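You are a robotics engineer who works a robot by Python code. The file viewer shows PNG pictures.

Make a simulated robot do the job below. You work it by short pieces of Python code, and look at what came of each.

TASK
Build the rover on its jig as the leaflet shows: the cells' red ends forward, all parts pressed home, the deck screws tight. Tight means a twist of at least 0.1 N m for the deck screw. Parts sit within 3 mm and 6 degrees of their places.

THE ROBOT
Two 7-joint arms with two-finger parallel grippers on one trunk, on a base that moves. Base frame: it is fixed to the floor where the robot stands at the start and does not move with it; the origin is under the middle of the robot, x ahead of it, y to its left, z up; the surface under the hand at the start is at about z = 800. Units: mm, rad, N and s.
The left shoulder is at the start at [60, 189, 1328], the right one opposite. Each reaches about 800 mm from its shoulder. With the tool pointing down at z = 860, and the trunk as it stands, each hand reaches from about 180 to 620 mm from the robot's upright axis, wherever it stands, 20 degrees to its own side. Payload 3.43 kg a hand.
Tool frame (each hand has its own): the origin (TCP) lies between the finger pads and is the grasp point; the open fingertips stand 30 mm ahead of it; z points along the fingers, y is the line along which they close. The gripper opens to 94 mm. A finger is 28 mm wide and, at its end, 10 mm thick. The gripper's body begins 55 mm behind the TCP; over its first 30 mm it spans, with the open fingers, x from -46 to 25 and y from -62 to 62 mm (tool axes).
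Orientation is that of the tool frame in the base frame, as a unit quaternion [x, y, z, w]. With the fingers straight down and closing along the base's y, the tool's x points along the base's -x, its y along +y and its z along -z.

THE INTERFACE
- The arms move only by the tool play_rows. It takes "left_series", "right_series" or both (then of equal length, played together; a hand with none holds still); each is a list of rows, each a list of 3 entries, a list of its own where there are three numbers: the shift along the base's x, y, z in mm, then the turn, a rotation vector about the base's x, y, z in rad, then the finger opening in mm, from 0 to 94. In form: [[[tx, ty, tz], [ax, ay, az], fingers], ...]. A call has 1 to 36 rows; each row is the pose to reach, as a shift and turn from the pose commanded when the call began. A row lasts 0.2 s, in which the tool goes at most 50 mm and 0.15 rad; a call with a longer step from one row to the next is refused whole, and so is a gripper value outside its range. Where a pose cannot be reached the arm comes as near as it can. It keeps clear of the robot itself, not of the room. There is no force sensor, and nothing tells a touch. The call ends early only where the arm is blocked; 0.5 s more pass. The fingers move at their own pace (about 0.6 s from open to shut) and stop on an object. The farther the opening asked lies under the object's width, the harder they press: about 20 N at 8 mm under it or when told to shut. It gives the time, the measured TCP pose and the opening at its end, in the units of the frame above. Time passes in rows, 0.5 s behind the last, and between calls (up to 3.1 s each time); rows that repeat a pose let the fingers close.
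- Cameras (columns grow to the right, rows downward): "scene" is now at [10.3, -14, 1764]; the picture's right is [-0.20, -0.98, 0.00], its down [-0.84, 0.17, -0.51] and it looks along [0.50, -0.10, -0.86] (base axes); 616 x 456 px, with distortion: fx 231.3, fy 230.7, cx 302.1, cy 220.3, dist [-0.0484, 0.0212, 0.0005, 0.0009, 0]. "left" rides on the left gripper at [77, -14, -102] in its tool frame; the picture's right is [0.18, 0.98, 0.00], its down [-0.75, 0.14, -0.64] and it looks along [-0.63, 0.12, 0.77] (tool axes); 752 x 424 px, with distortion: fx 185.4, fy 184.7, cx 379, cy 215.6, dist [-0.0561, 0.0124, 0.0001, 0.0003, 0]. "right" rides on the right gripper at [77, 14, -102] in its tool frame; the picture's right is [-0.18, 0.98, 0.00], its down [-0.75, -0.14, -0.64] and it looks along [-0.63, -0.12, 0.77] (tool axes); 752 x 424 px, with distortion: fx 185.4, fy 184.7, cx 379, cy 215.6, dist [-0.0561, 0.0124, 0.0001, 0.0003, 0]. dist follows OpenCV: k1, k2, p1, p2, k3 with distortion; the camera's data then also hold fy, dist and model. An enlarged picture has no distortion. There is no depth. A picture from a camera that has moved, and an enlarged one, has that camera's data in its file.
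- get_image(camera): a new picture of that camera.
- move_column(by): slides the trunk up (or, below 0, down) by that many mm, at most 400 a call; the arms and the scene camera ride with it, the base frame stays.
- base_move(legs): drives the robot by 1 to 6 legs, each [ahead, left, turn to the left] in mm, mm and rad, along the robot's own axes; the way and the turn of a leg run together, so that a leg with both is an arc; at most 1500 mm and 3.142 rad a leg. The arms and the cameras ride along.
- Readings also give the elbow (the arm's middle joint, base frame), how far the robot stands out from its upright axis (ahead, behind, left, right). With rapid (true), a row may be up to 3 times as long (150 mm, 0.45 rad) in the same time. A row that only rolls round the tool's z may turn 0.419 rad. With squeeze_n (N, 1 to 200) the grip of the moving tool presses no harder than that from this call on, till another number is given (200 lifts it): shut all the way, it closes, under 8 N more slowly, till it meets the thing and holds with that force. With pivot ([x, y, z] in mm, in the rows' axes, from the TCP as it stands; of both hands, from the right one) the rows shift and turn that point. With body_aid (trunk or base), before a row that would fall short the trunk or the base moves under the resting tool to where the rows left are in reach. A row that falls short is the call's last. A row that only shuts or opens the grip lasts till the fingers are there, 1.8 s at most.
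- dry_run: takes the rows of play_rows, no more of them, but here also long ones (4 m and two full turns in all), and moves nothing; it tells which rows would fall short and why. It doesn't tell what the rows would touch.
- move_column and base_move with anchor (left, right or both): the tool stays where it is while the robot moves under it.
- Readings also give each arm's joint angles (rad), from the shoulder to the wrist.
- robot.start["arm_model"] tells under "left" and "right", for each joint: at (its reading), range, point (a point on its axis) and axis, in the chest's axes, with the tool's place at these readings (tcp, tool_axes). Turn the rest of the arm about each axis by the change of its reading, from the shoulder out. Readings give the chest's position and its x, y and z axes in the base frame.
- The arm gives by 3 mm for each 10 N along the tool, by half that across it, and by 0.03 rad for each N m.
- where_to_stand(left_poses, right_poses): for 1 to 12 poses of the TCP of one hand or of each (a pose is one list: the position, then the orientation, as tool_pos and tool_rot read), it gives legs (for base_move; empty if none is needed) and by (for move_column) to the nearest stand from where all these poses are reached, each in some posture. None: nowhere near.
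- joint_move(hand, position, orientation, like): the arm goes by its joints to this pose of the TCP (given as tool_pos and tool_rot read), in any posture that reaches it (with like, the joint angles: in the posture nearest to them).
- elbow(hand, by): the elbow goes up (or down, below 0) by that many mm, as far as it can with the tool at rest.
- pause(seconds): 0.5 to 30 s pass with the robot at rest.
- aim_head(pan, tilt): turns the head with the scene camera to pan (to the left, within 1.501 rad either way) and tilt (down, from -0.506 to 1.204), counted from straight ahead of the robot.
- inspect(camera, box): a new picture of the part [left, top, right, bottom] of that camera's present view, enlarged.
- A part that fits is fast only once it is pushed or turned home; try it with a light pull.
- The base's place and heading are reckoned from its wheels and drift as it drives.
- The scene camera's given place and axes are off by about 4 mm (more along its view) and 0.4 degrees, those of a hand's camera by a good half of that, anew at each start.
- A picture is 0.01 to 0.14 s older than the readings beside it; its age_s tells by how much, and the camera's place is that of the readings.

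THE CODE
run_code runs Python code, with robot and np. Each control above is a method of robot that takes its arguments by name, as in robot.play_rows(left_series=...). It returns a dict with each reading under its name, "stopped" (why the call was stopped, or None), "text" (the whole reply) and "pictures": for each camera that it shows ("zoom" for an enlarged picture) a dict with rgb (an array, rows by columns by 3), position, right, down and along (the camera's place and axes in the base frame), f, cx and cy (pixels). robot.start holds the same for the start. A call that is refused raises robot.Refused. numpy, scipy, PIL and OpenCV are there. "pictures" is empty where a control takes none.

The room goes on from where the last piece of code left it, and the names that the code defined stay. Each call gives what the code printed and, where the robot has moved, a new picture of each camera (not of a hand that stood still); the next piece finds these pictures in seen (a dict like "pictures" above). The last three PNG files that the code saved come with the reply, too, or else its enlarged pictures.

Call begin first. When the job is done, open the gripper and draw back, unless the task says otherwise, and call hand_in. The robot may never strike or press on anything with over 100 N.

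Request:
begin()

```text
The code runs in /workdir/runs/start0.
clock: 0.0
left_tool_pos: [510.1, 135.3, 1096.4]
left_tool_rot: [0.0, 1.0, 0.0, 0.0]
left_finger_gap: 93.9
left_joint angles: [-0.12, 0.799, 0.162, 1.552, 0.0, 0.628, 0.12]
left_elbow: [322.1, 153.5, 1499.7]
right_tool_pos: [358.6, -252.2, 1121.6]
right_tool_rot: [-0.001, 1.0, 0.001, -0.001]
right_finger_gap: 93.8
right_joint angles: [0.208, 0.311, 0.431, 2.065, 0.0, 0.333, -0.208]
right_elbow: [236.3, -226.8, 1571.9]
trunk travel left (down, up): [-900.0, 90.0]
robot x, y, heading: [1.6, -1.1, -0.001]
stands out: [557.0, 230.0, 261.0, 314.0]
chest position: [2.6, -0.6, 1327.2]
chest axes: [[1.0, 0.0, -0.0019], [0.0, 1.0, 0.0004], [0.0019, -0.0004, 1.0]]
head pan, tilt: [-0.197, 1.033]
at 0 s; pictures: scene, right, left
```

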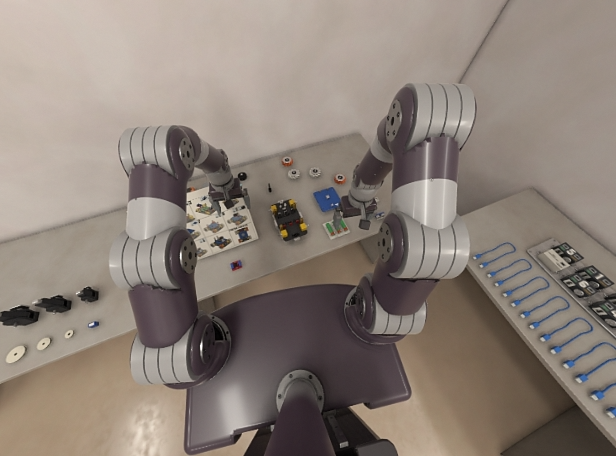

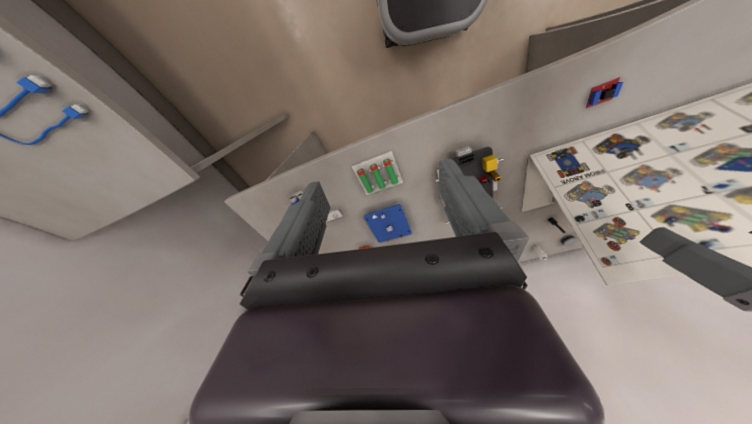

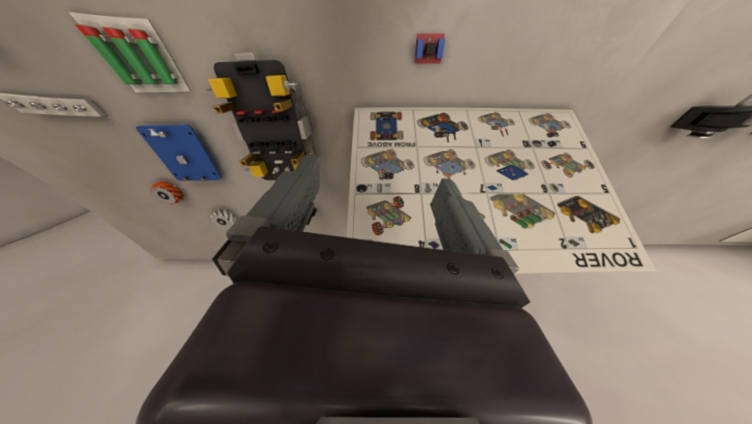

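```python
import numpy as np, cv2, time
from PIL import Image
print(robot.start.keys())
print(robot.start["arm_model"])
for k,v in robot.start["pictures"].items():
    print(k,{a:b for a,b in v.items() if a!='rgb'})
r=robot.inspect(camera="left",box=[340,90,660,280])
print(r["text"])
z=r["pictures"]["zoom"]
print({a:b for a,b in z.items() if a!='rgb'}, z['rgb'].shape)
Image.fromarray(z['rgb'][::-1,::-1]).save('a.png')
r=robot.inspect(camera="scene",box=[170,140,400,290])
z=r["pictures"]["zoom"]
print({a:b for a,b in z.items() if a!='rgb'}, z['rgb'].shape)
Image.fromarray(z['rgb']).save('b.png')
```

```text
dict_keys(['stopped', 'text', 'clock', 'left_tool_pos', 'left_tool_rot', 'left_finger_gap', 'left_joint angles', 'left_elbow', 'right_tool_pos', 'right_tool_rot', 'right_finger_gap', 'right_joint angles', 'right_elbow', 'trunk travel left (down, up)', 'robot x, y, heading', 'stands out', 'chest position', 'chest axes', 'head pan, tilt', 'pictures', 'arm_model'])
{'left': {'at': [-0.11973, 0.79901, 0.16249, 1.5509, -0.00017, 0.62814, 0.11973], 'range': [[-2.25147, 2.25147], [-0.31416, 2.70526], [-0.45379, 1.65806], [0.03491, 2.56563], [-2.86234, 2.86234], [-2.00713, 0.95993], [-3.00197, 3.00197]], 'point': [[57.7, 189.3, -99.6], [57.5, 189.3, 0.4], [170.3, 175.8, 111.4], [319.1, 157.9, 174.1], [397.6, 148.4, 124.7], [505.4, 135.4, -23.8], [505.6, 135.4, -93.8]], 'axis': [[-0.0019, 0.0004, 1.0], [0.1194, 0.9928, -0.0001], [0.1194, 0.9928, -0.0001], [0.1194, 0.9928, -0.0001], [-0.5858, 0.0706, 0.8074], [0.1195, 0.9928, -0.0001], [-0.0029, 0.0004, 1.0]], 'slides': [False, False, False, False, False, False, False], 'tcp': [506.0, 135.4, -228.8], 'tool_axes': [[-1.0, 0.0001, -0.0029], [0.0001, 1.0, -0.0004], [0.0029, -0.0004, -1.0]]}, 'right': {'at': [0.20839, 0.31119, 0.43057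, 2.06542, -0.00052, 0.33353, -0.20787], 'range': [[-2.25147, 2.25147], [-0.31416, 2.70526], [-0.45379, 1.65806], [0.03491, 2.56563], [-2.86234, 2.86234], [-2.00713, 0.95993], [-3.00197, 3.00197]], 'point': [[57.7, -188.4, -99.4], [57.5, -188.3, 0.6], [104.8, -198.3, 151.8], [234.6, -225.8, 245.7], [294.5, -238.5, 175.4], [353.9, -251.0, 1.8], [354.1, -251.1, -68.2]], 'axis': [[0.0019, -0.0004, -1.0], [0.2069, 0.9784, 0.0], [0.2069, 0.9784, 0.0], [0.2069, 0.9784, 0.0], [0.3228, -0.0683, -0.944], [0.2064, 0.9785, -0.0002], [0.0026, -0.0007, -1.0]], 'slides': [False, False, False, False, False, False, False], 'tcp': [354.4, -251.2, -203.2], 'tool_axes': [[-1.0, 0.0001, -0.0026], [0.0001, 1.0, -0.0007], [0.0026, -0.0007, -1.0]]}}
scene {'position': array([  10.3,  -14. , 1764. ]), 'right': array([-0.1958, -0.9806,  0.    ]), 'down': array([-0.843 ,  0.1683, -0.511 ]), 'along': array([ 0.5011, -0.1001, -0.8596]), 'f': 231.3, 'cx': 302.1, 'cy': 220.3, 'fy': 230.7, 'dist': array([-0.0484,  0.0212,  0.0005,  0.0009,  0.    ]), 'model': 'radial', 'age_s': 0.024}
right {'position': array([ 281.9, -238.5, 1225.7]), 'right': array([1.858e-01, 9.826e-01, 9.000e-04]), 'down': array([ 0.7544, -0.1432,  0.6405]), 'along': array([ 0.6295, -0.1183, -0.7679]), 'f': 185.4, 'cx': 379.0, 'cy': 215.6, 'fy': 184.7, 'dist': array([-0.0561,  0.0124,  0.0001,  0.0003,  0.    ]), 'model': 'radial', 'age_s': 0.018}
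left {'position': array([ 434.9,  120.7, 1199.1]), 'right': array([-1.847e-01,  9.828e-01,  7.000e-04]), 'down': array([0.7548, 0.1413, 0.6406]), 'along': array([ 0.6295,  0.1188, -0.7679]), 'f': 185.4, 'cx': 379.0, 'cy': 215.6, 'fy': 184.7, 'dist': array([-0.0561,  0.0124,  0.0001,  0.0003,  0.    ]), 'model': 'radial', 'age_s': 0.041}
2.08 times; it has an f, cx and cy of its own
{'position': array([ 434.9,  120.7, 1199.1]), 'right': array([-1.847e-01,  9.828e-01,  7.000e-04]), 'down': array([0.7548, 0.1413, 0.6406]), 'along': array([ 0.6295,  0.1188, -0.7679]), 'f': 385.8, 'cx': 106.4, 'cy': 277.5, 'age_s': 0.041} (421, 752, 3)
{'position': array([  10.3,  -14. , 1764. ]), 'right': array([-0.1958, -0.9806,  0.    ]), 'down': array([-0.843 ,  0.1683, -0.511 ]), 'along': array([ 0.5011, -0.1001, -0.8596]), 'f': 609.3, 'cx': 355.0, 'cy': 242.2, 'age_s': 0.024} (456, 616, 3)
at 0 s; pictures: a.png, b.png
```

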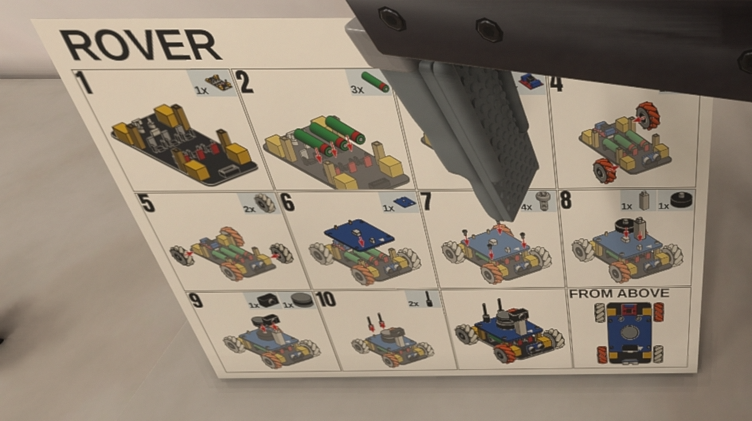

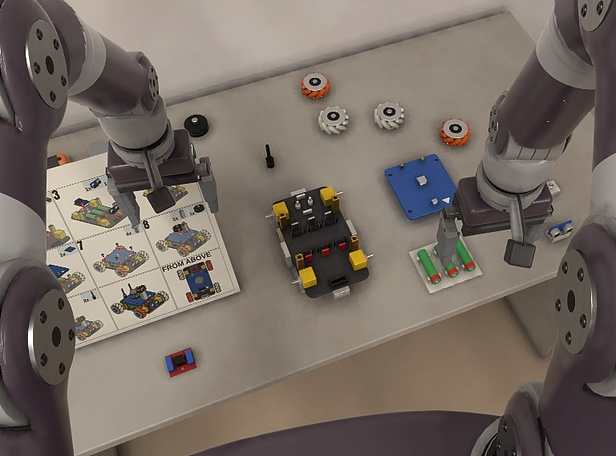

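```python
from scipy.spatial.transform import Rotation as Rot
from PIL import ImageDraw
def zoom(cam,box,name=None,flip=False):
    r=robot.inspect(camera=cam,box=[int(b) for b in box])
    z=r["pictures"]["zoom"]
    if name:
        Image.fromarray(z['rgb'][::-1,::-1] if flip else z['rgb']).save(name)
    return z
ims=[]
for box in ([540,185,665,255],[470,180,595,250],[345,180,470,250],[500,135,625,205],[420,135,545,205],[345,135,470,205],[490,100,600,160],[410,100,520,160],[345,100,455,160]):
    z=zoom('left',box); ims.append(z['rgb'][::-1,::-1]); print(z['rgb'].shape,z['f'])
for i in range(3):
    Image.fromarray(np.vstack([cv2.resize(a,(752,424)) for a in ims[3*i:3*i+3]])).save(f'p{i}.png')
```

```text
(421, 752, 3) 1017.0
(421, 752, 3) 1019.3
(421, 752, 3) 1091.8
(421, 752, 3) 1005.5
(421, 752, 3) 1049.7
(421, 752, 3) 1080.8
(421, 752, 3) 1142.2
(421, 752, 3) 1191.1
(421, 752, 3) 1230.4
at 0 s; pictures: p0.png, p1.png, p2.png
```

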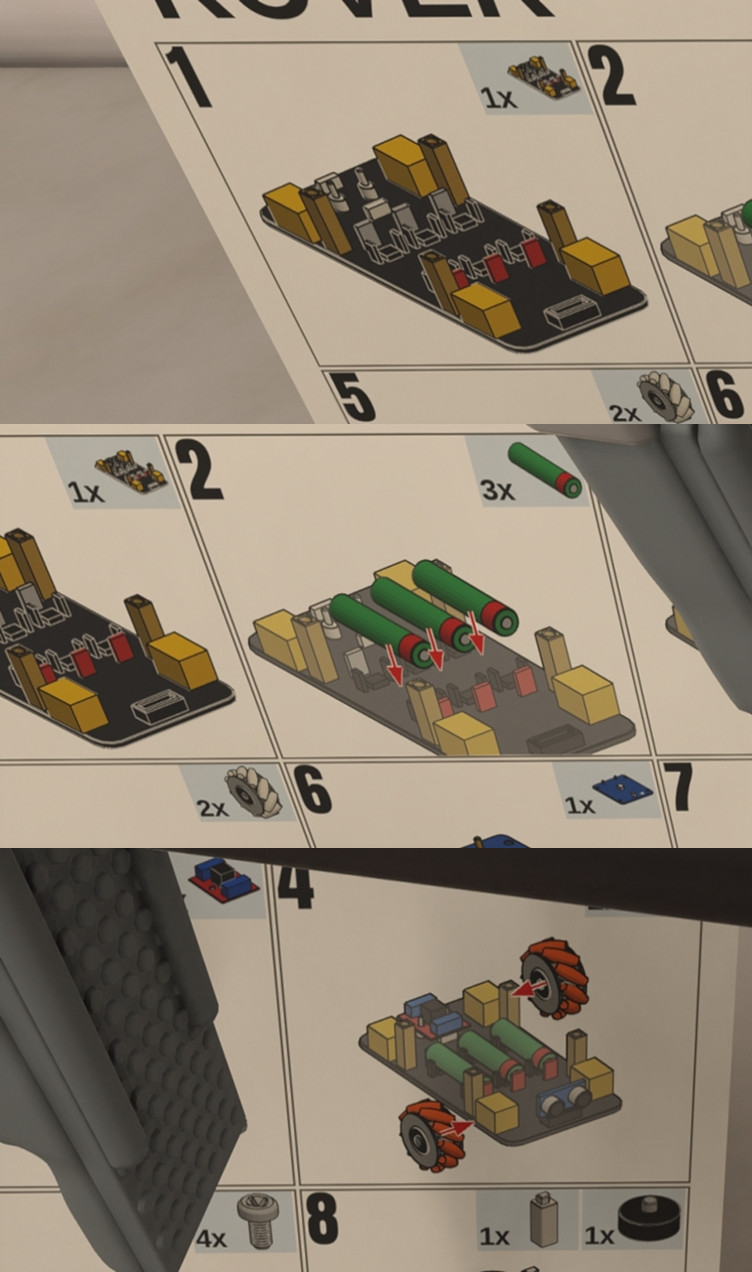

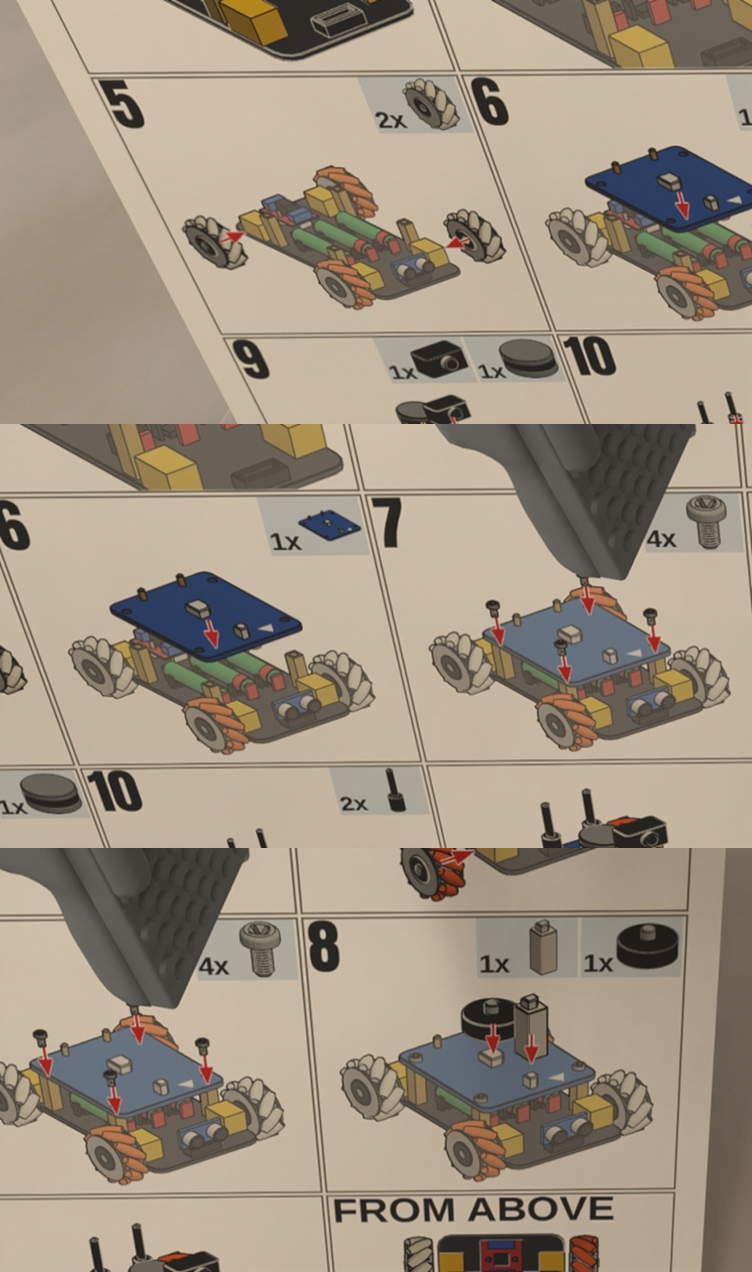

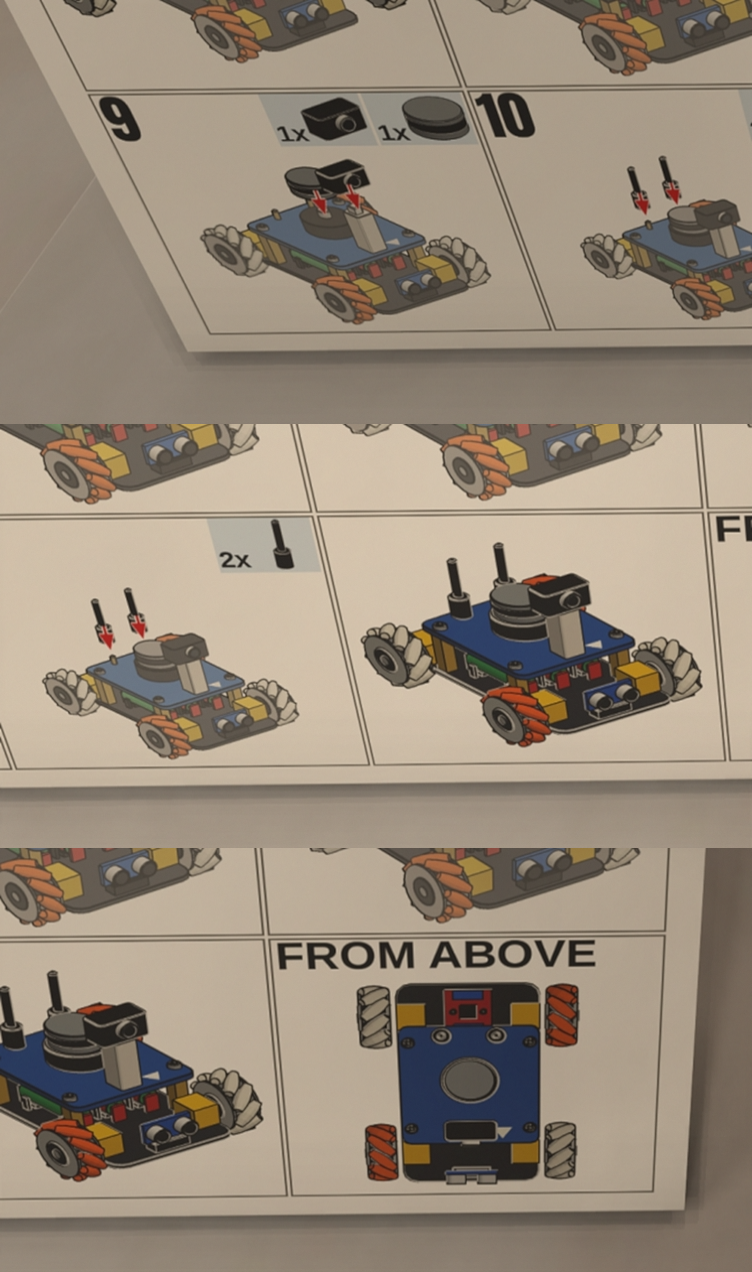

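```python
lib = r'''
import numpy as np, cv2, time, pickle
from PIL import Image, ImageDraw
from scipy.spatial.transform import Rotation as Rot
np.set_printoptions(precision=2,suppress=True,linewidth=160)
def zoom(cam,box,name=None,flip=False):
    r=robot.inspect(camera=cam,box=[int(round(b)) for b in box])
    z=r["pictures"]["zoom"]
    if name:
        Image.fromarray(z['rgb'][::-1,::-1] if flip else z['rgb']).save(name)
    return z
def pic(cam):
    return robot.get_image(camera=cam)["pictures"][cam]
def Rc(p):
    M=np.array([p['right'],p['down'],p['along']],float).T
    u,s,vt=np.linalg.svd(M); return u@vt
def Kof(p):
    return np.array([[p['f'],0,p['cx']],[0,p.get('fy',p['f']),p['cy']],[0,0,1.]])
def ray(p,uv):
    uv=np.array(uv,float).reshape(-1,1,2)
    d=np.array(p.get('dist',np.zeros(5)),float)
    n=cv2.undistortPointsIter(uv,Kof(p),d,None,None,(3,50,1e-9)).reshape(-1,2)
    v=np.c_[n,np.ones(len(n))]@Rc(p).T
    return v/np.linalg.norm(v,axis=1,keepdims=True)
def onz(p,uv,z):
    v=ray(p,uv); o=np.array(p['position'],float)
    r=o+v*((z-o[2])/v[:,2])[:,None]
    return r[0] if np.ndim(uv)==1 else r
def onplane(p,uv,p0,n):
    v=ray(p,uv); o=np.array(p['position'],float); n=np.array(n,float)
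    r=o+v*(((np.array(p0)-o)@n)/(v@n))[:,None]
    return r[0] if np.ndim(uv)==1 else r
def proj(p,P):
    P=np.array(P,float); Q=(P.reshape(-1,3)-p['position'])@Rc(p)
    x=Q[:,0]/Q[:,2]; y=Q[:,1]/Q[:,2]
    if 'dist' in p:
        k1,k2,p1,p2,k3=p['dist']; r2=x*x+y*y; s=1+k1*r2+k2*r2**2+k3*r2**3
        x,y=x*s+2*p1*x*y+p2*(r2+2*x*x), y*s+p1*(r2+2*y*y)+2*p2*x*y
    uv=np.c_[p['f']*x+p['cx'],p.get('fy',p['f'])*y+p['cy']]
    uv[Q[:,2]<=0]=-1e4
    return uv[0] if P.ndim==1 else uv
def tri(obs):
    A=np.zeros((3,3)); b=np.zeros(3); L=[]
    for p,uv in obs:
        v=ray(p,uv)[0]; M=np.eye(3)-np.outer(v,v); A+=M; b+=M@p['position']; L.append((M,p['position']))
    X=np.linalg.solve(A,b)
    return X,np.array([np.linalg.norm(M@(X-o)) for M,o in L])
def topview(ps,z,xr,yr,s=2,grid=0,name=None):
    # picture: up = +x, left = +y
    if isinstance(ps,dict): ps=[ps]
    H=int((xr[1]-xr[0])*s); W=int((yr[1]-yr[0])*s)
    X=xr[1]-np.arange(H)/s; Y=yr[1]-np.arange(W)/s
    G=np.stack(np.broadcast_arrays(X[:,None],Y[None,:],z),-1).reshape(-1,3).astype(float)
    out=np.zeros((H,W,3),np.uint8)
    for p in ps:
        uv=proj(p,G).reshape(H,W,2).astype(np.float32)
        im=cv2.remap(p['rgb'],uv[...,0],uv[...,1],cv2.INTER_CUBIC)
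        h,w=p['rgb'].shape[:2]
        m=(uv[...,0]>1)&(uv[...,0]<w-2)&(uv[...,1]>1)&(uv[...,1]<h-2)
        out[m]=im[m]
    if grid:
        for x in np.arange(np.ceil(xr[0]/grid)*grid,xr[1],grid):
            r=int(round((xr[1]-x)*s)); cv2.line(out,(0,r),(12,r),(255,0,0),1); cv2.putText(out,str(int(x)),(14,r+4),0,0.4,(255,0,0),1)
            for y in np.arange(np.ceil(yr[0]/grid)*grid,yr[1],grid):
                c=int(round((yr[1]-y)*s)); cv2.drawMarker(out,(c,r),(0,255,255),cv2.MARKER_CROSS,5,1)
        for y in np.arange(np.ceil(yr[0]/grid)*grid,yr[1],grid):
            c=int(round((yr[1]-y)*s)); cv2.line(out,(c,0),(c,10),(255,0,0),1); cv2.putText(out,str(int(y)),(c-12,22),0,0.4,(255,0,0),1)
    if name: Image.fromarray(out).save(name)
    return out
def save(a,name): Image.fromarray(np.ascontiguousarray(a)).save(name)
'''
open('lib1.py','w').write(lib); exec(lib)
a=zoom('scene',[225,140,335,220]);b=zoom('scene',[300,150,410,250]);c=zoom('scene',[150,150,270,280])
save(a['rgb'],'a.png');save(b['rgb'],'b.png');save(c['rgb'],'c.png')
```

```text
at 0 s; pictures: a.png, b.png, c.png
```

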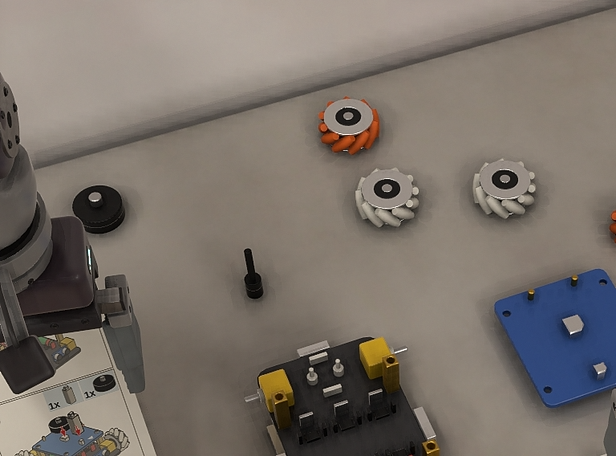

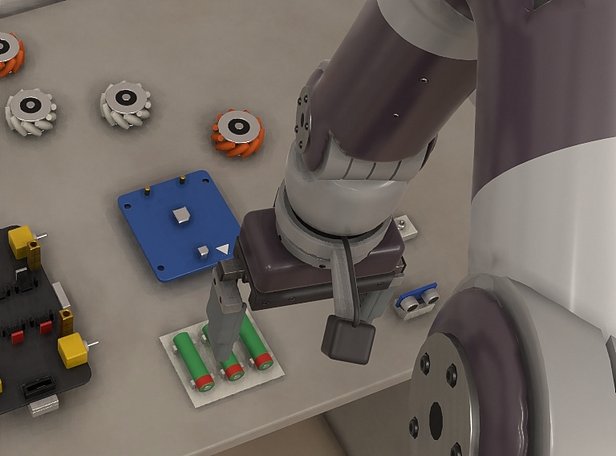

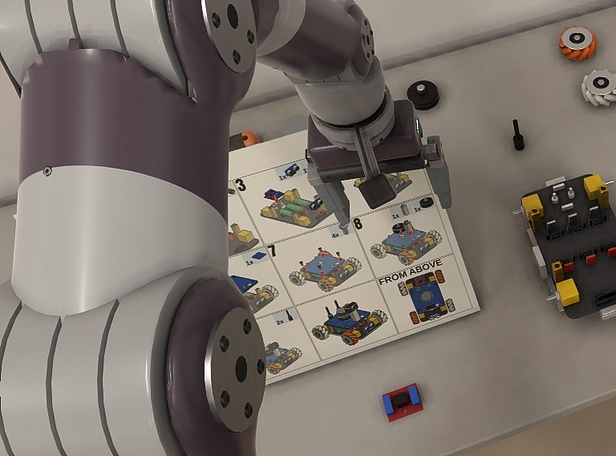

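```python
lib2 = r'''
DOWN=Rot.from_quat([0,1,0,0])
def yawR(deg): return Rot.from_euler('z',deg,degrees=True)*DOWN
def upd(r):
    global last
    last=r
    return r
def meas(h,r=None):
    r=r or last
    return np.array(r[h+'_tool_pos'],float),Rot.from_quat(r[h+'_tool_rot'])
def sync(h):
    p,R=meas(h); cmd[h]['p']=p; cmd[h]['R']=R
def st(h):
    p,R=meas(h); c=cmd[h]
    print(h,'meas',p,'err',p-c['p'],'roterr(deg)',np.degrees((R*c['R'].inv()).as_rotvec()),'gap',last[h+'_finger_gap'],'stopped',last['stopped'],'t',last['clock'])
def mkrows(h,wps,step=30,astep=0.12):
    c=cmd[h]; p,R,g=c['p'],c['R'],c['g']; out=[]
    for w in wps:
        p2=np.array(w['p'],float) if w.get('p') is not None else p+np.array(w.get('d',(0,0,0)),float)
        R2=w['R'] if w.get('R') is not None else R
        g2=w['g'] if w.get('g') is not None else g
        dr=(R2*R.inv()).as_rotvec()
        n=max(1,int(np.ceil(np.linalg.norm(p2-p)/w.get('step',step)-1e-9)),int(np.ceil(np.linalg.norm(dr)/w.get('astep',astep)-1e-9)))
        for i in range(1,n+1):
            t=i/n; out.append((p+(p2-p)*t,Rot.from_rotvec(dr*t)*R,g2))
        for i in range(w.get('hold',0)): out.append((p2,R2,g2))
        p,R,g=p2,R2,g2
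    return out
def torows(h,ab):
    c=cmd[h]
    return [[[float(x) for x in (p-c['p'])],[float(x) for x in (R*c['R'].inv()).as_rotvec()],float(g)] for p,R,g in ab]
def playabs(h,ab,quiet=False,**kw):
    r=None
    while ab:
        n=0
        while n<min(36,len(ab)) and (ab[n][1]*cmd[h]['R'].inv()).magnitude()<2.9: n+=1
        ch,ab=ab[:n],ab[n:]
        r=upd(robot.play_rows(**{h+'_series':torows(h,ch)},**kw))
        cmd[h].update(p=ch[-1][0],R=ch[-1][1],g=ch[-1][2])
        if r['stopped']:
            print('STOPPED:',r['stopped']); print(r['text'].split('left_tool_pos')[0][:600]); st(h); sync(h); raise RuntimeError('stopped')
    if not quiet: st(h)
    return r
def path(h,wps,step=30,astep=0.12,quiet=False,**kw):
    return playabs(h,mkrows(h,wps,step,astep),quiet,**kw)
def go(h,p=None,R=None,g=None,d=(0,0,0),step=30,astep=0.12,hold=0,quiet=False,**kw):
    return path(h,[dict(p=p,R=R,g=g,d=d,hold=hold)],step,astep,quiet,**kw)
def dry(h,wps):
    ab=[];c=cmd[h];p,R,g=c['p'],c['R'],c['g']
    for w in wps:
        p=np.array(w['p'],float) if w.get('p') is not None else p+np.array(w.get('d',(0,0,0)),float)
        R=w['R'] if w.get('R') is not None else R
        ab.append((p,R,g))
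    r=robot.dry_run(**{h+'_series':torows(h,ab)})
    print(r['text']); return r
'''
open('lib2.py','w').write(lib2); exec(lib2)
last=robot.start
cmd={h:dict(p=meas(h)[0],R=DOWN,g=94.) for h in('left','right')}
go('left',p=[420,400,1120])
r=go('right',p=[300,-450,1130])
print(r['text'])
```

```text
left meas [ 415.7  400.1 1120.4] err [-4.3  0.1  0.4] roterr(deg) [0.   0.11 0.  ] gap 93.9 stopped None t 3.1
right meas [ 299.4 -448.9 1132.5] err [-0.6  1.1  2.5] roterr(deg) [0.11 0.11 0.11] gap 93.8 stopped None t 5.6
clock: 5.6
left_tool_pos: [415.7, 398.6, 1121.3]
left_tool_rot: [0.0, 1.0, 0.0, -0.001]
left_finger_gap: 93.9
left_joint angles: [0.536, 0.627, 0.225, 1.712, -0.002, 0.578, -0.534]
left_elbow: [259.6, 307.6, 1533.2]
right_tool_pos: [299.4, -448.9, 1132.5]
right_tool_rot: [-0.001, 1.0, 0.001, -0.001]
right_finger_gap: 93.8
right_joint angles: [0.831, 0.405, 0.37, 1.892, -0.002, 0.475, -0.831]
right_elbow: [194.3, -334.5, 1563.5]
right joints allow a turn about the tool's z of: [3.84, -2.094]
trunk travel left (down, up): [-900.0, 90.0]
robot x, y, heading: [1.6, -1.1, -0.001]
stands out: [470.0, 230.0, 461.0, 512.0]
chest position: [1.8, -0.8, 1327.8]
chest axes: [[1.0, 0.0, -0.0013], [0.0, 1.0, 0.0002], [0.0013, -0.0002, 1.0]]
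head pan, tilt: [-0.197, 1.033]
at 6 s; pictures: scene, right, left
```

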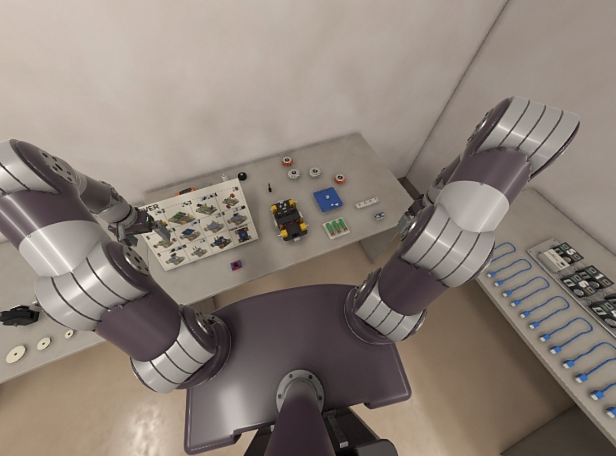

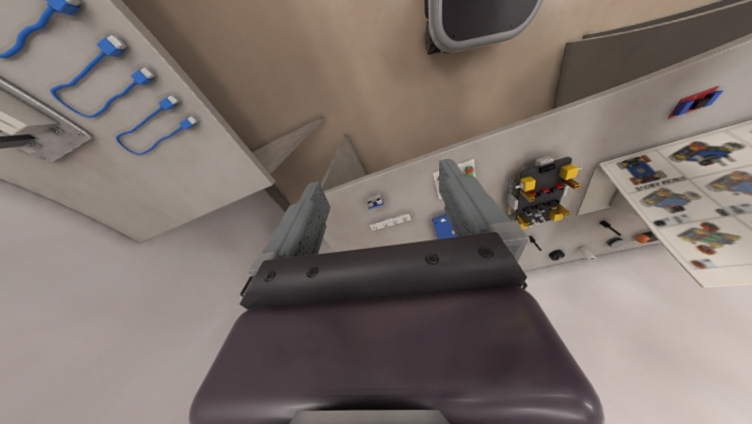

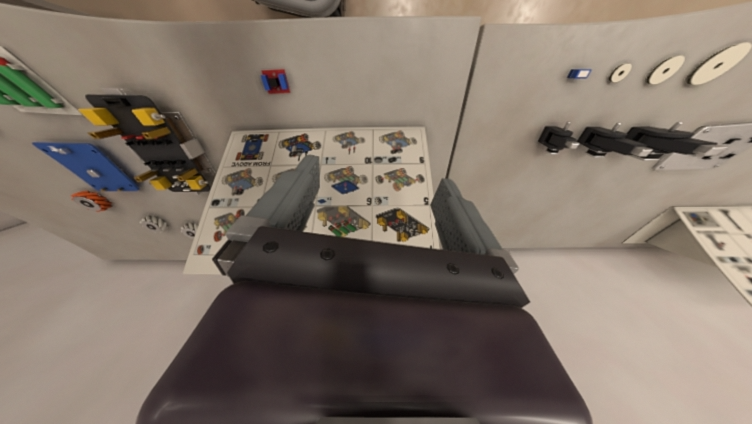

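```python
a=zoom('scene',[180,170,260,230]);b=zoom('right',[520,195,680,285]);c=zoom('scene',[300,160,400,250])
save(a['rgb'],'a.png');save(b['rgb'][::-1,::-1],'b.png');save(c['rgb'],'c.png')
```

```text
at 6 s; pictures: a.png, b.png, c.png
```

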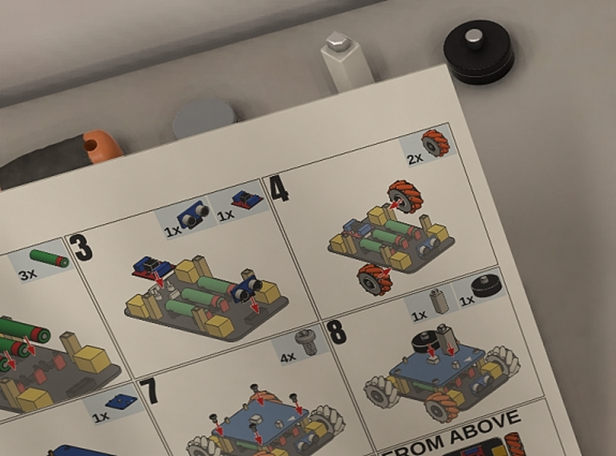

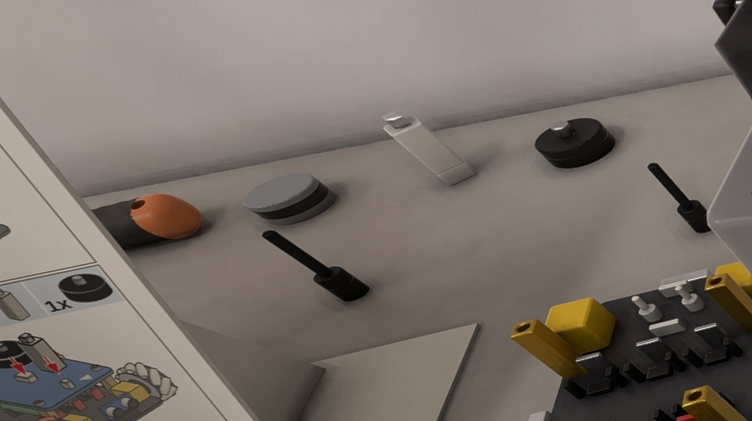

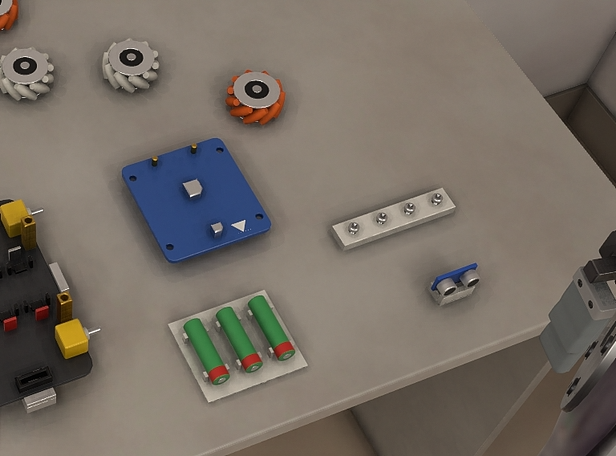

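```python
S0=[seen['scene']]
for bx in ([130,160,230,234],[130,215,230,289],[210,140,310,214],[210,205,310,279],[290,125,390,199],[290,185,390,259]):
    S0.append(zoom('scene',bx))
topview(S0,800,(250,850),(-500,500),s=1.3,grid=50,name='a.png')
L0=robot.start['pictures']['left']; L1=seen['left']; R1=seen['right']; Sc=seen['scene']
print(tri([(L0,(355,108)),(L1,(232,131)),(Sc,(258,238))]))
print(tri([(L0,(572,110)),(L1,(425,127)),(Sc,(164,271))]))
print(tri([(L1,(184,273)),(R1,(702,287)),(Sc,(238,178))]))
print(tri([(L0,(655,270)),(Sc,(135,207))]))
```

```text
(array([504.57,  91.09, 813.87]), array([2.37, 5.01, 5.45]))
(array([424.66, 499.44, 814.6 ]), array([4.96, 4.01, 7.76]))
(array([ 657.03,  115.2 , 1061.97]), array([2.67, 1.66, 4.04]))
(array([ 564.83,  484.56, 1085.79]), array([10.73, 10.73]))
at 6 s; pictures: a.png
```

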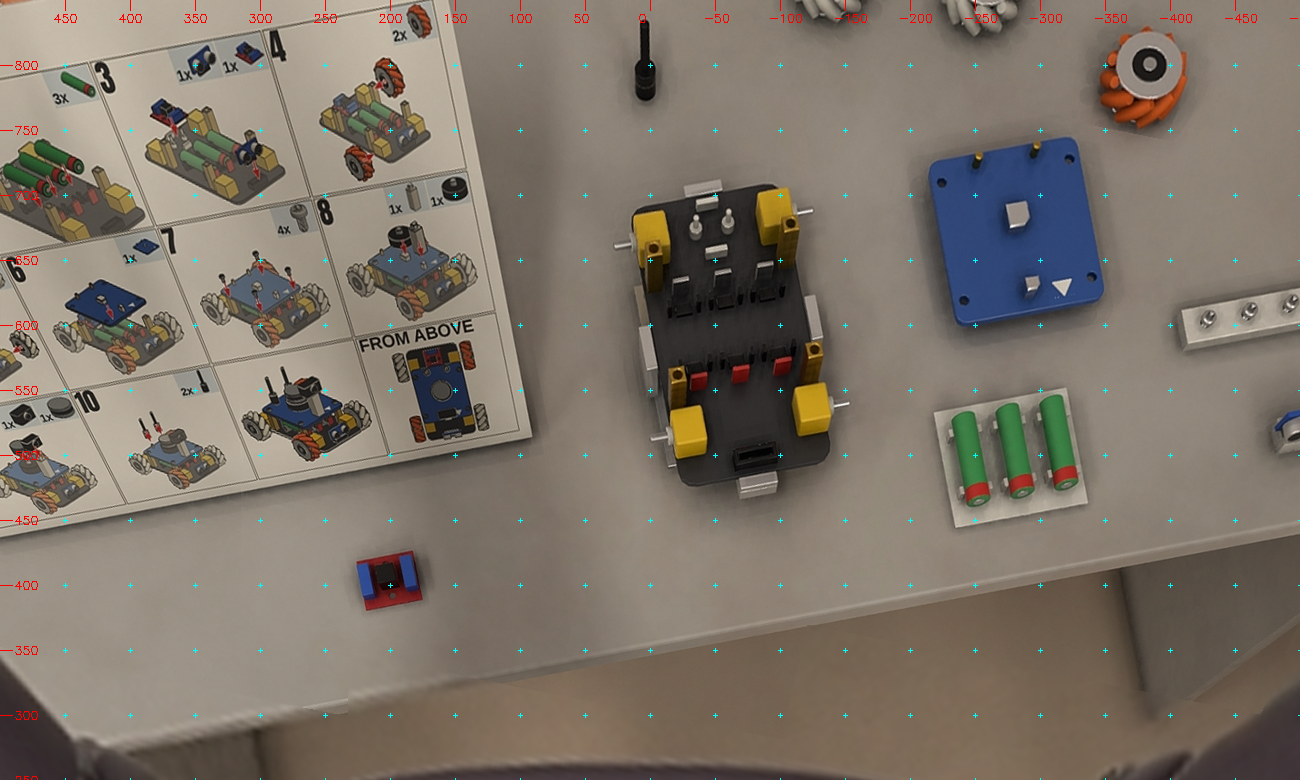

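```python
topview(S0,800,(100,1150),(-750,650),s=0.9,grid=50,name='a.png')
print(robot.where_to_stand(right_poses=[[900,-130,830,0,1,0,0]])['text'])
```

```text
legs: [[375.0, 0.0, 0.0]]
by: -200.0
at 6 s; pictures: scene, a.png
```

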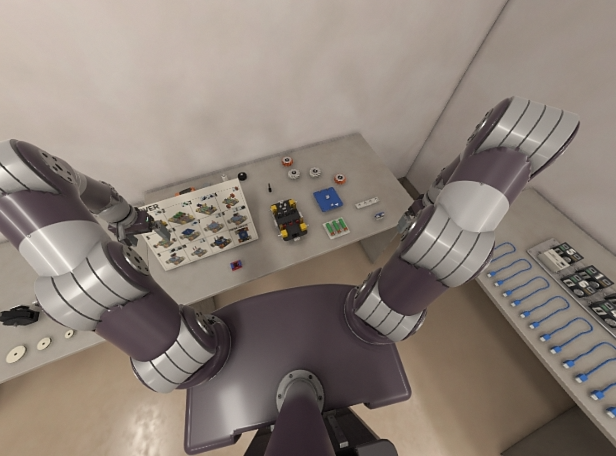

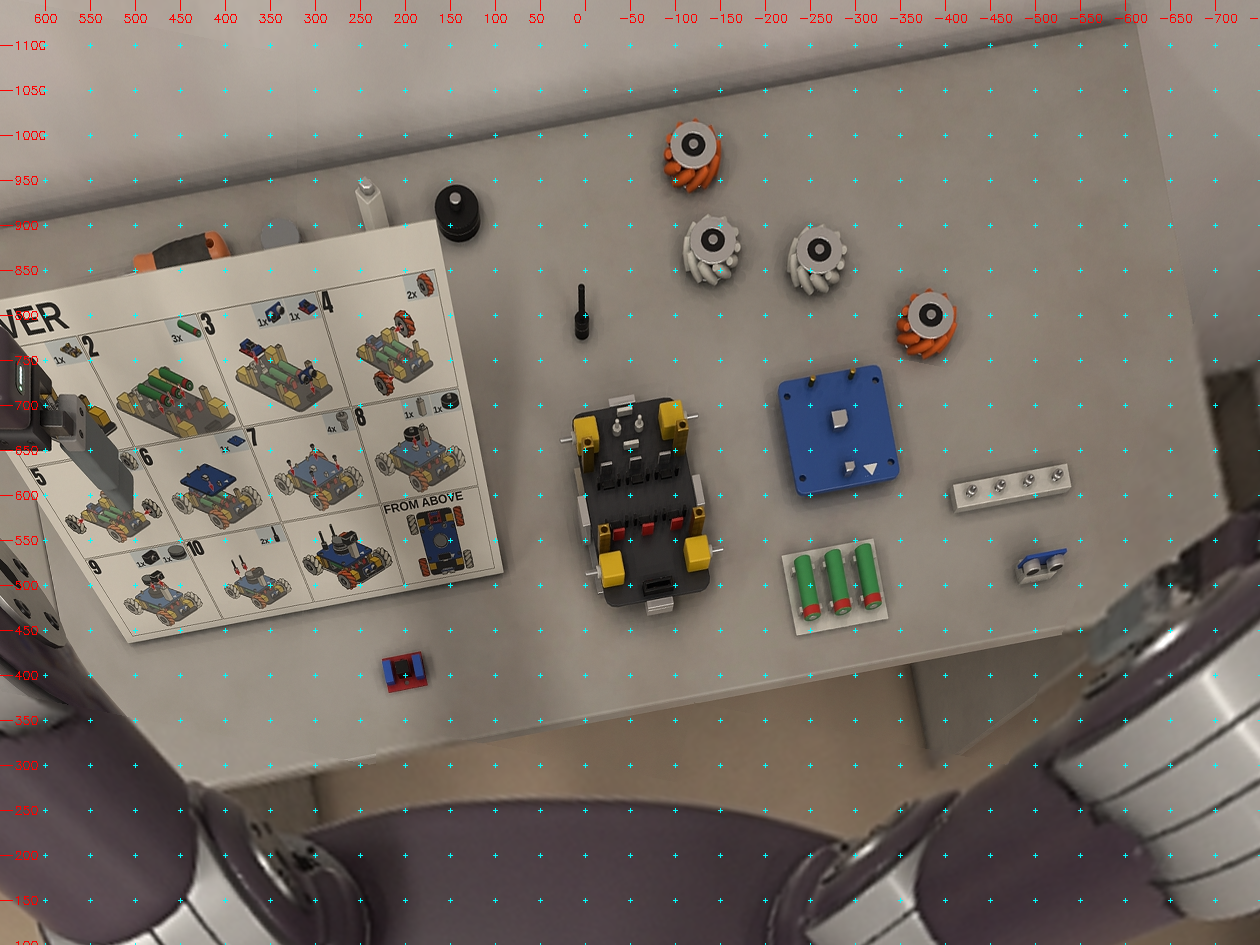

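```python
go('right',R=yawR(100),astep=0.3)
go('right',p=[250,-480,1100])
p=pic('right'); save(cv2.resize(p['rgb'][::-1,::-1],None,fx=1.6,fy=1.6),'a.png')
print({k:v for k,v in p.items() if k!='rgb'})
```

```text
right meas [ 299.7 -448.8 1132.5] err [-0.3  1.2  2.5] roterr(deg) [-0.01  0.16  0.23] gap 93.8 stopped None t 7.2
right meas [ 249.7 -480.5 1097.8] err [-0.3 -0.5 -2.2] roterr(deg) [ 0.25 -0.06  0.07] gap 93.8 stopped None t 8.3
{'position': array([ 248.6, -559.5, 1203.4]), 'right': array([-1.  ,  0.01,  0.  ]), 'down': array([0.01, 0.77, 0.64]), 'along': array([ 0.01,  0.64, -0.77]), 'f': 185.4, 'cx': 379.0, 'cy': 215.6, 'fy': 184.7, 'dist': array([-0.06,  0.01,  0.  ,  0.  ,  0.  ]), 'model': 'radial', 'age_s': 0.043}
at 8 s; pictures: scene, right, a.png
```

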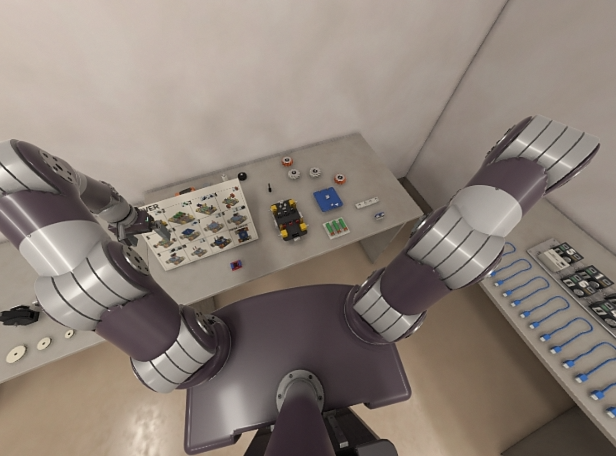

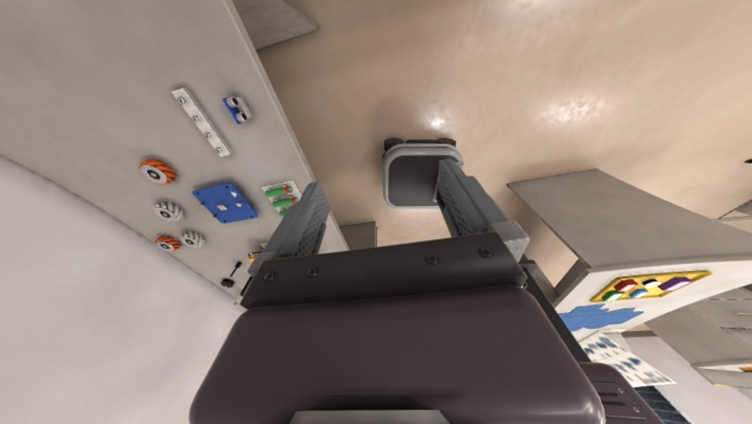

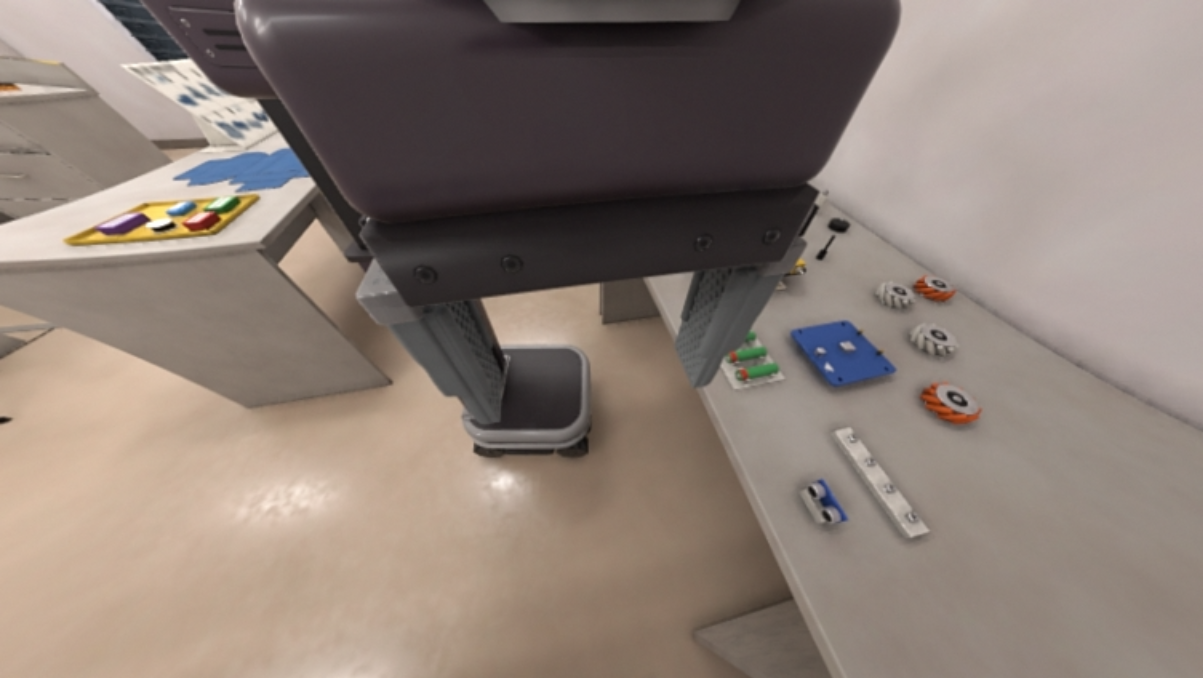

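```python
Rt=Rot.from_euler('x',45,degrees=True)*yawR(100)
dry('right',[dict(p=[250,-450,1130],R=Rt)])
```

```text
right hand would fall short: row 1 (row 1: joint 6, 7 at its end (1 is at the shoulder); short by 17.0 mm and 0.332 rad; another posture of the arm reaches the last pose; with body_aid the robot looks for a place from which the rows are in reach)
at 8 s; pictures: scene
```

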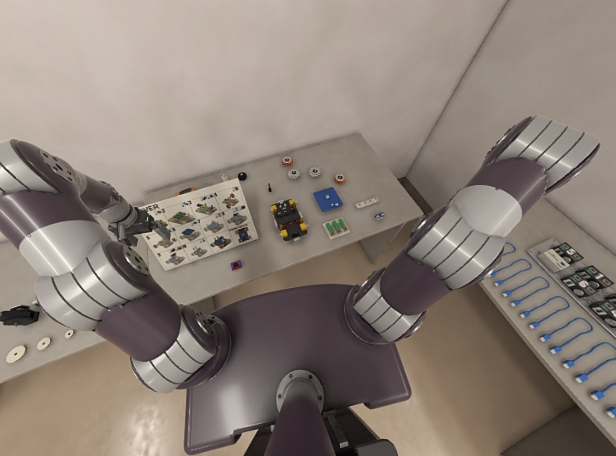

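```python
lib3=r'''
AM=robot.start['arm_model']
def fk(h,q,pts=False):
    m=AM[h]; R=np.eye(3); t=np.zeros(3); P=[]; A=[]
    for i in range(7):
        a=np.array(m['axis'][i]); a=a/np.linalg.norm(a); p=np.array(m['point'][i])
        P.append(R@p+t); A.append(R@a)
        Ri=Rot.from_rotvec(a*(q[i]-m['at'][i])).as_matrix()
        t=R@(p-Ri@p)+t; R=R@Ri
    tcp=R@np.array(m['tcp'])+t; T=R@np.array(m['tool_axes']).T
    return (tcp,T,np.array(P),np.array(A)) if pts else (tcp,T)
def chest(r=None):
    r=r or last
    return np.array(r['chest position']),Rot.from_matrix(np.array(r['chest axes']).T).as_matrix()
def fkw(h,q=None,r=None):
    r=r or last
    c,C=chest(r); tcp,T,P,A=fk(h,r[h+'_joint angles'] if q is None else q,True)
    return C@tcp+c,Rot.from_matrix(C@T),P@C.T+c
from scipy.optimize import least_squares
def ik(h,p,R,q0=None,ch=None,margin=0.03):
    c,C=ch or chest(); q0=np.array(last[h+'_joint angles'] if q0 is None else q0,float)
    rg=np.array(AM[h]['range']); lo=rg[:,0]+margin; hi=rg[:,1]-margin
    pl=C.T@(np.array(p)-c); Rl=Rot.from_matrix(C.T)*R
    def f(q):
        t,T=fk(h,q)
        return np.r_[t-pl,200*(Rot.from_matrix(T)*Rl.inv()).as_rotvec(),0.3*(q-q0)]
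    s=least_squares(f,np.clip(q0,lo+1e-4,hi-1e-4),bounds=(lo,hi))
    return s.x,np.linalg.norm(s.fun[:3]),np.linalg.norm(s.fun[3:6])/200
'''
open('lib3.py','w').write(lib3); exec(lib3)
for h in('left','right'): print(fkw(h)[0],meas(h)[0]); print(fkw(h)[2])
go('right',p=[280,-450,1050],R=yawR(55),astep=0.15)
p=pic('right'); save(cv2.resize(p['rgb'][::-1,::-1],None,fx=1.6,fy=1.6),'a.png')
print(fkw('right')[0])
```

```text
[ 414.24  398.52 1122.87] [ 415.8  398.3 1121.3]
[[  58.97  188.16 1228.23]
 [  58.91  188.11 1328.23]
 [ 139.09  235.64 1456.83]
 [ 261.56  308.09 1535.22]
 [ 327.36  346.93 1481.8 ]
 [ 414.11  398.17 1327.88]
 [ 414.14  398.28 1257.87]]
[ 247.44 -480.82 1100.05] [ 249.7 -480.5 1097.8]
[[  59.01 -189.54 1228.24]
 [  58.96 -189.51 1328.24]
 [  96.76 -248.29 1470.77]
 [ 175.43 -370.43 1543.67]
 [ 210.19 -424.29 1475.98]
 [ 247.13 -481.22 1305.05]
 [ 247.22 -481.1  1235.05]]
right meas [ 279.6 -448.6 1050.6] err [-0.4  1.4  0.6] roterr(deg) [ 0.1   0.05 -0.23] gap 93.8 stopped None t 10.0
[ 276.94 -449.37 1051.84]
at 10 s; pictures: scene, right, a.png
```

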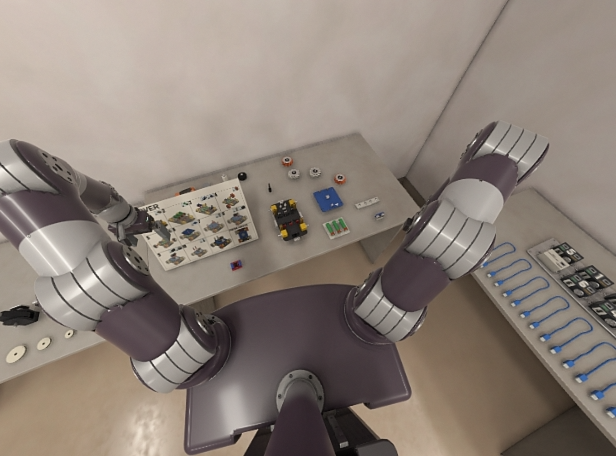

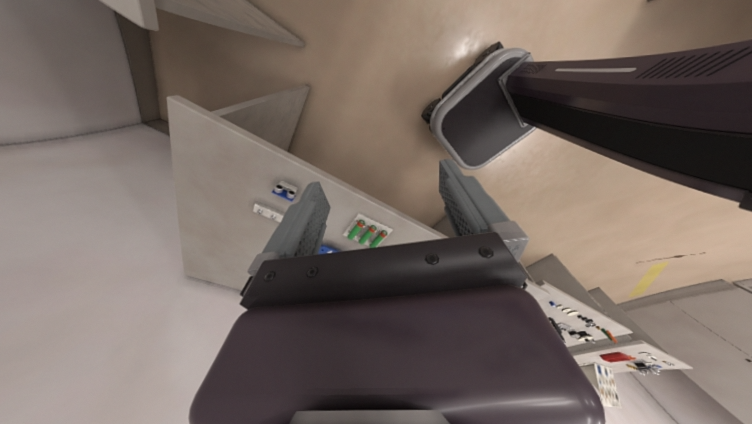

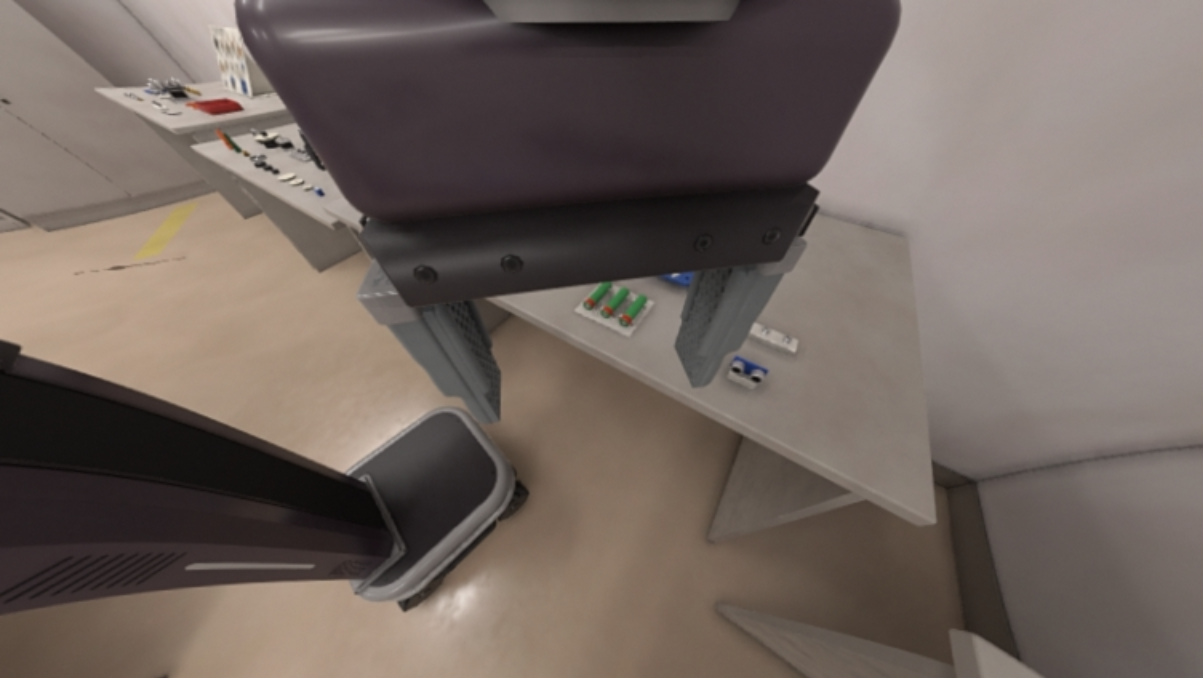

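```python
go('right',p=[330,-280,1150],R=yawR(0),astep=0.15)
go('left',p=[350,300,1200])
r=upd(robot.base_move(legs=[[0,0,0.19],[150,-170,0]]))
print(r['text'])
```

```text
right meas [ 328.5 -279.4 1151.1] err [-1.5  0.6  1.1] roterr(deg) [-0.23  0.11  0.11] gap 93.8 stopped None t 11.9
left meas [ 348.2  297.7 1197.1] err [-1.8 -2.3 -2.9] roterr(deg) [0.11 0.11 0.  ] gap 93.9 stopped None t 13.4
clock: 16.3
left_tool_pos: [467.4, 227.2, 1198.8]
left_tool_rot: [-0.099, 0.995, 0.001, -0.002]
left_finger_gap: 93.9
left_joint angles: [0.361, 0.194, 0.255, 2.115, -0.002, 0.578, -0.361]
left_elbow: [314.4, 134.9, 1612.0]
right_tool_pos: [560.7, -343.7, 1150.2]
right_tool_rot: [-0.099, 0.995, 0.0, -0.002]
right_finger_gap: 93.8
right_joint angles: [0.326, 0.173, 0.447, 2.129, -0.002, 0.393, -0.325]
right_elbow: [425.6, -324.4, 1593.5]
trunk travel left (down, up): [-900.0, 90.0]
robot x, y, heading: [183.8, -131.7, 0.198]
stands out: [402.0, 259.0, 359.0, 342.0]
chest position: [185.0, -135.0, 1326.9]
chest axes: [[0.9804, 0.1972, -0.002], [-0.1972, 0.9804, 0.0008], [0.0021, -0.0003, 1.0]]
head pan, tilt: [-0.197, 1.033]
at 16 s; pictures: scene, right, left
```

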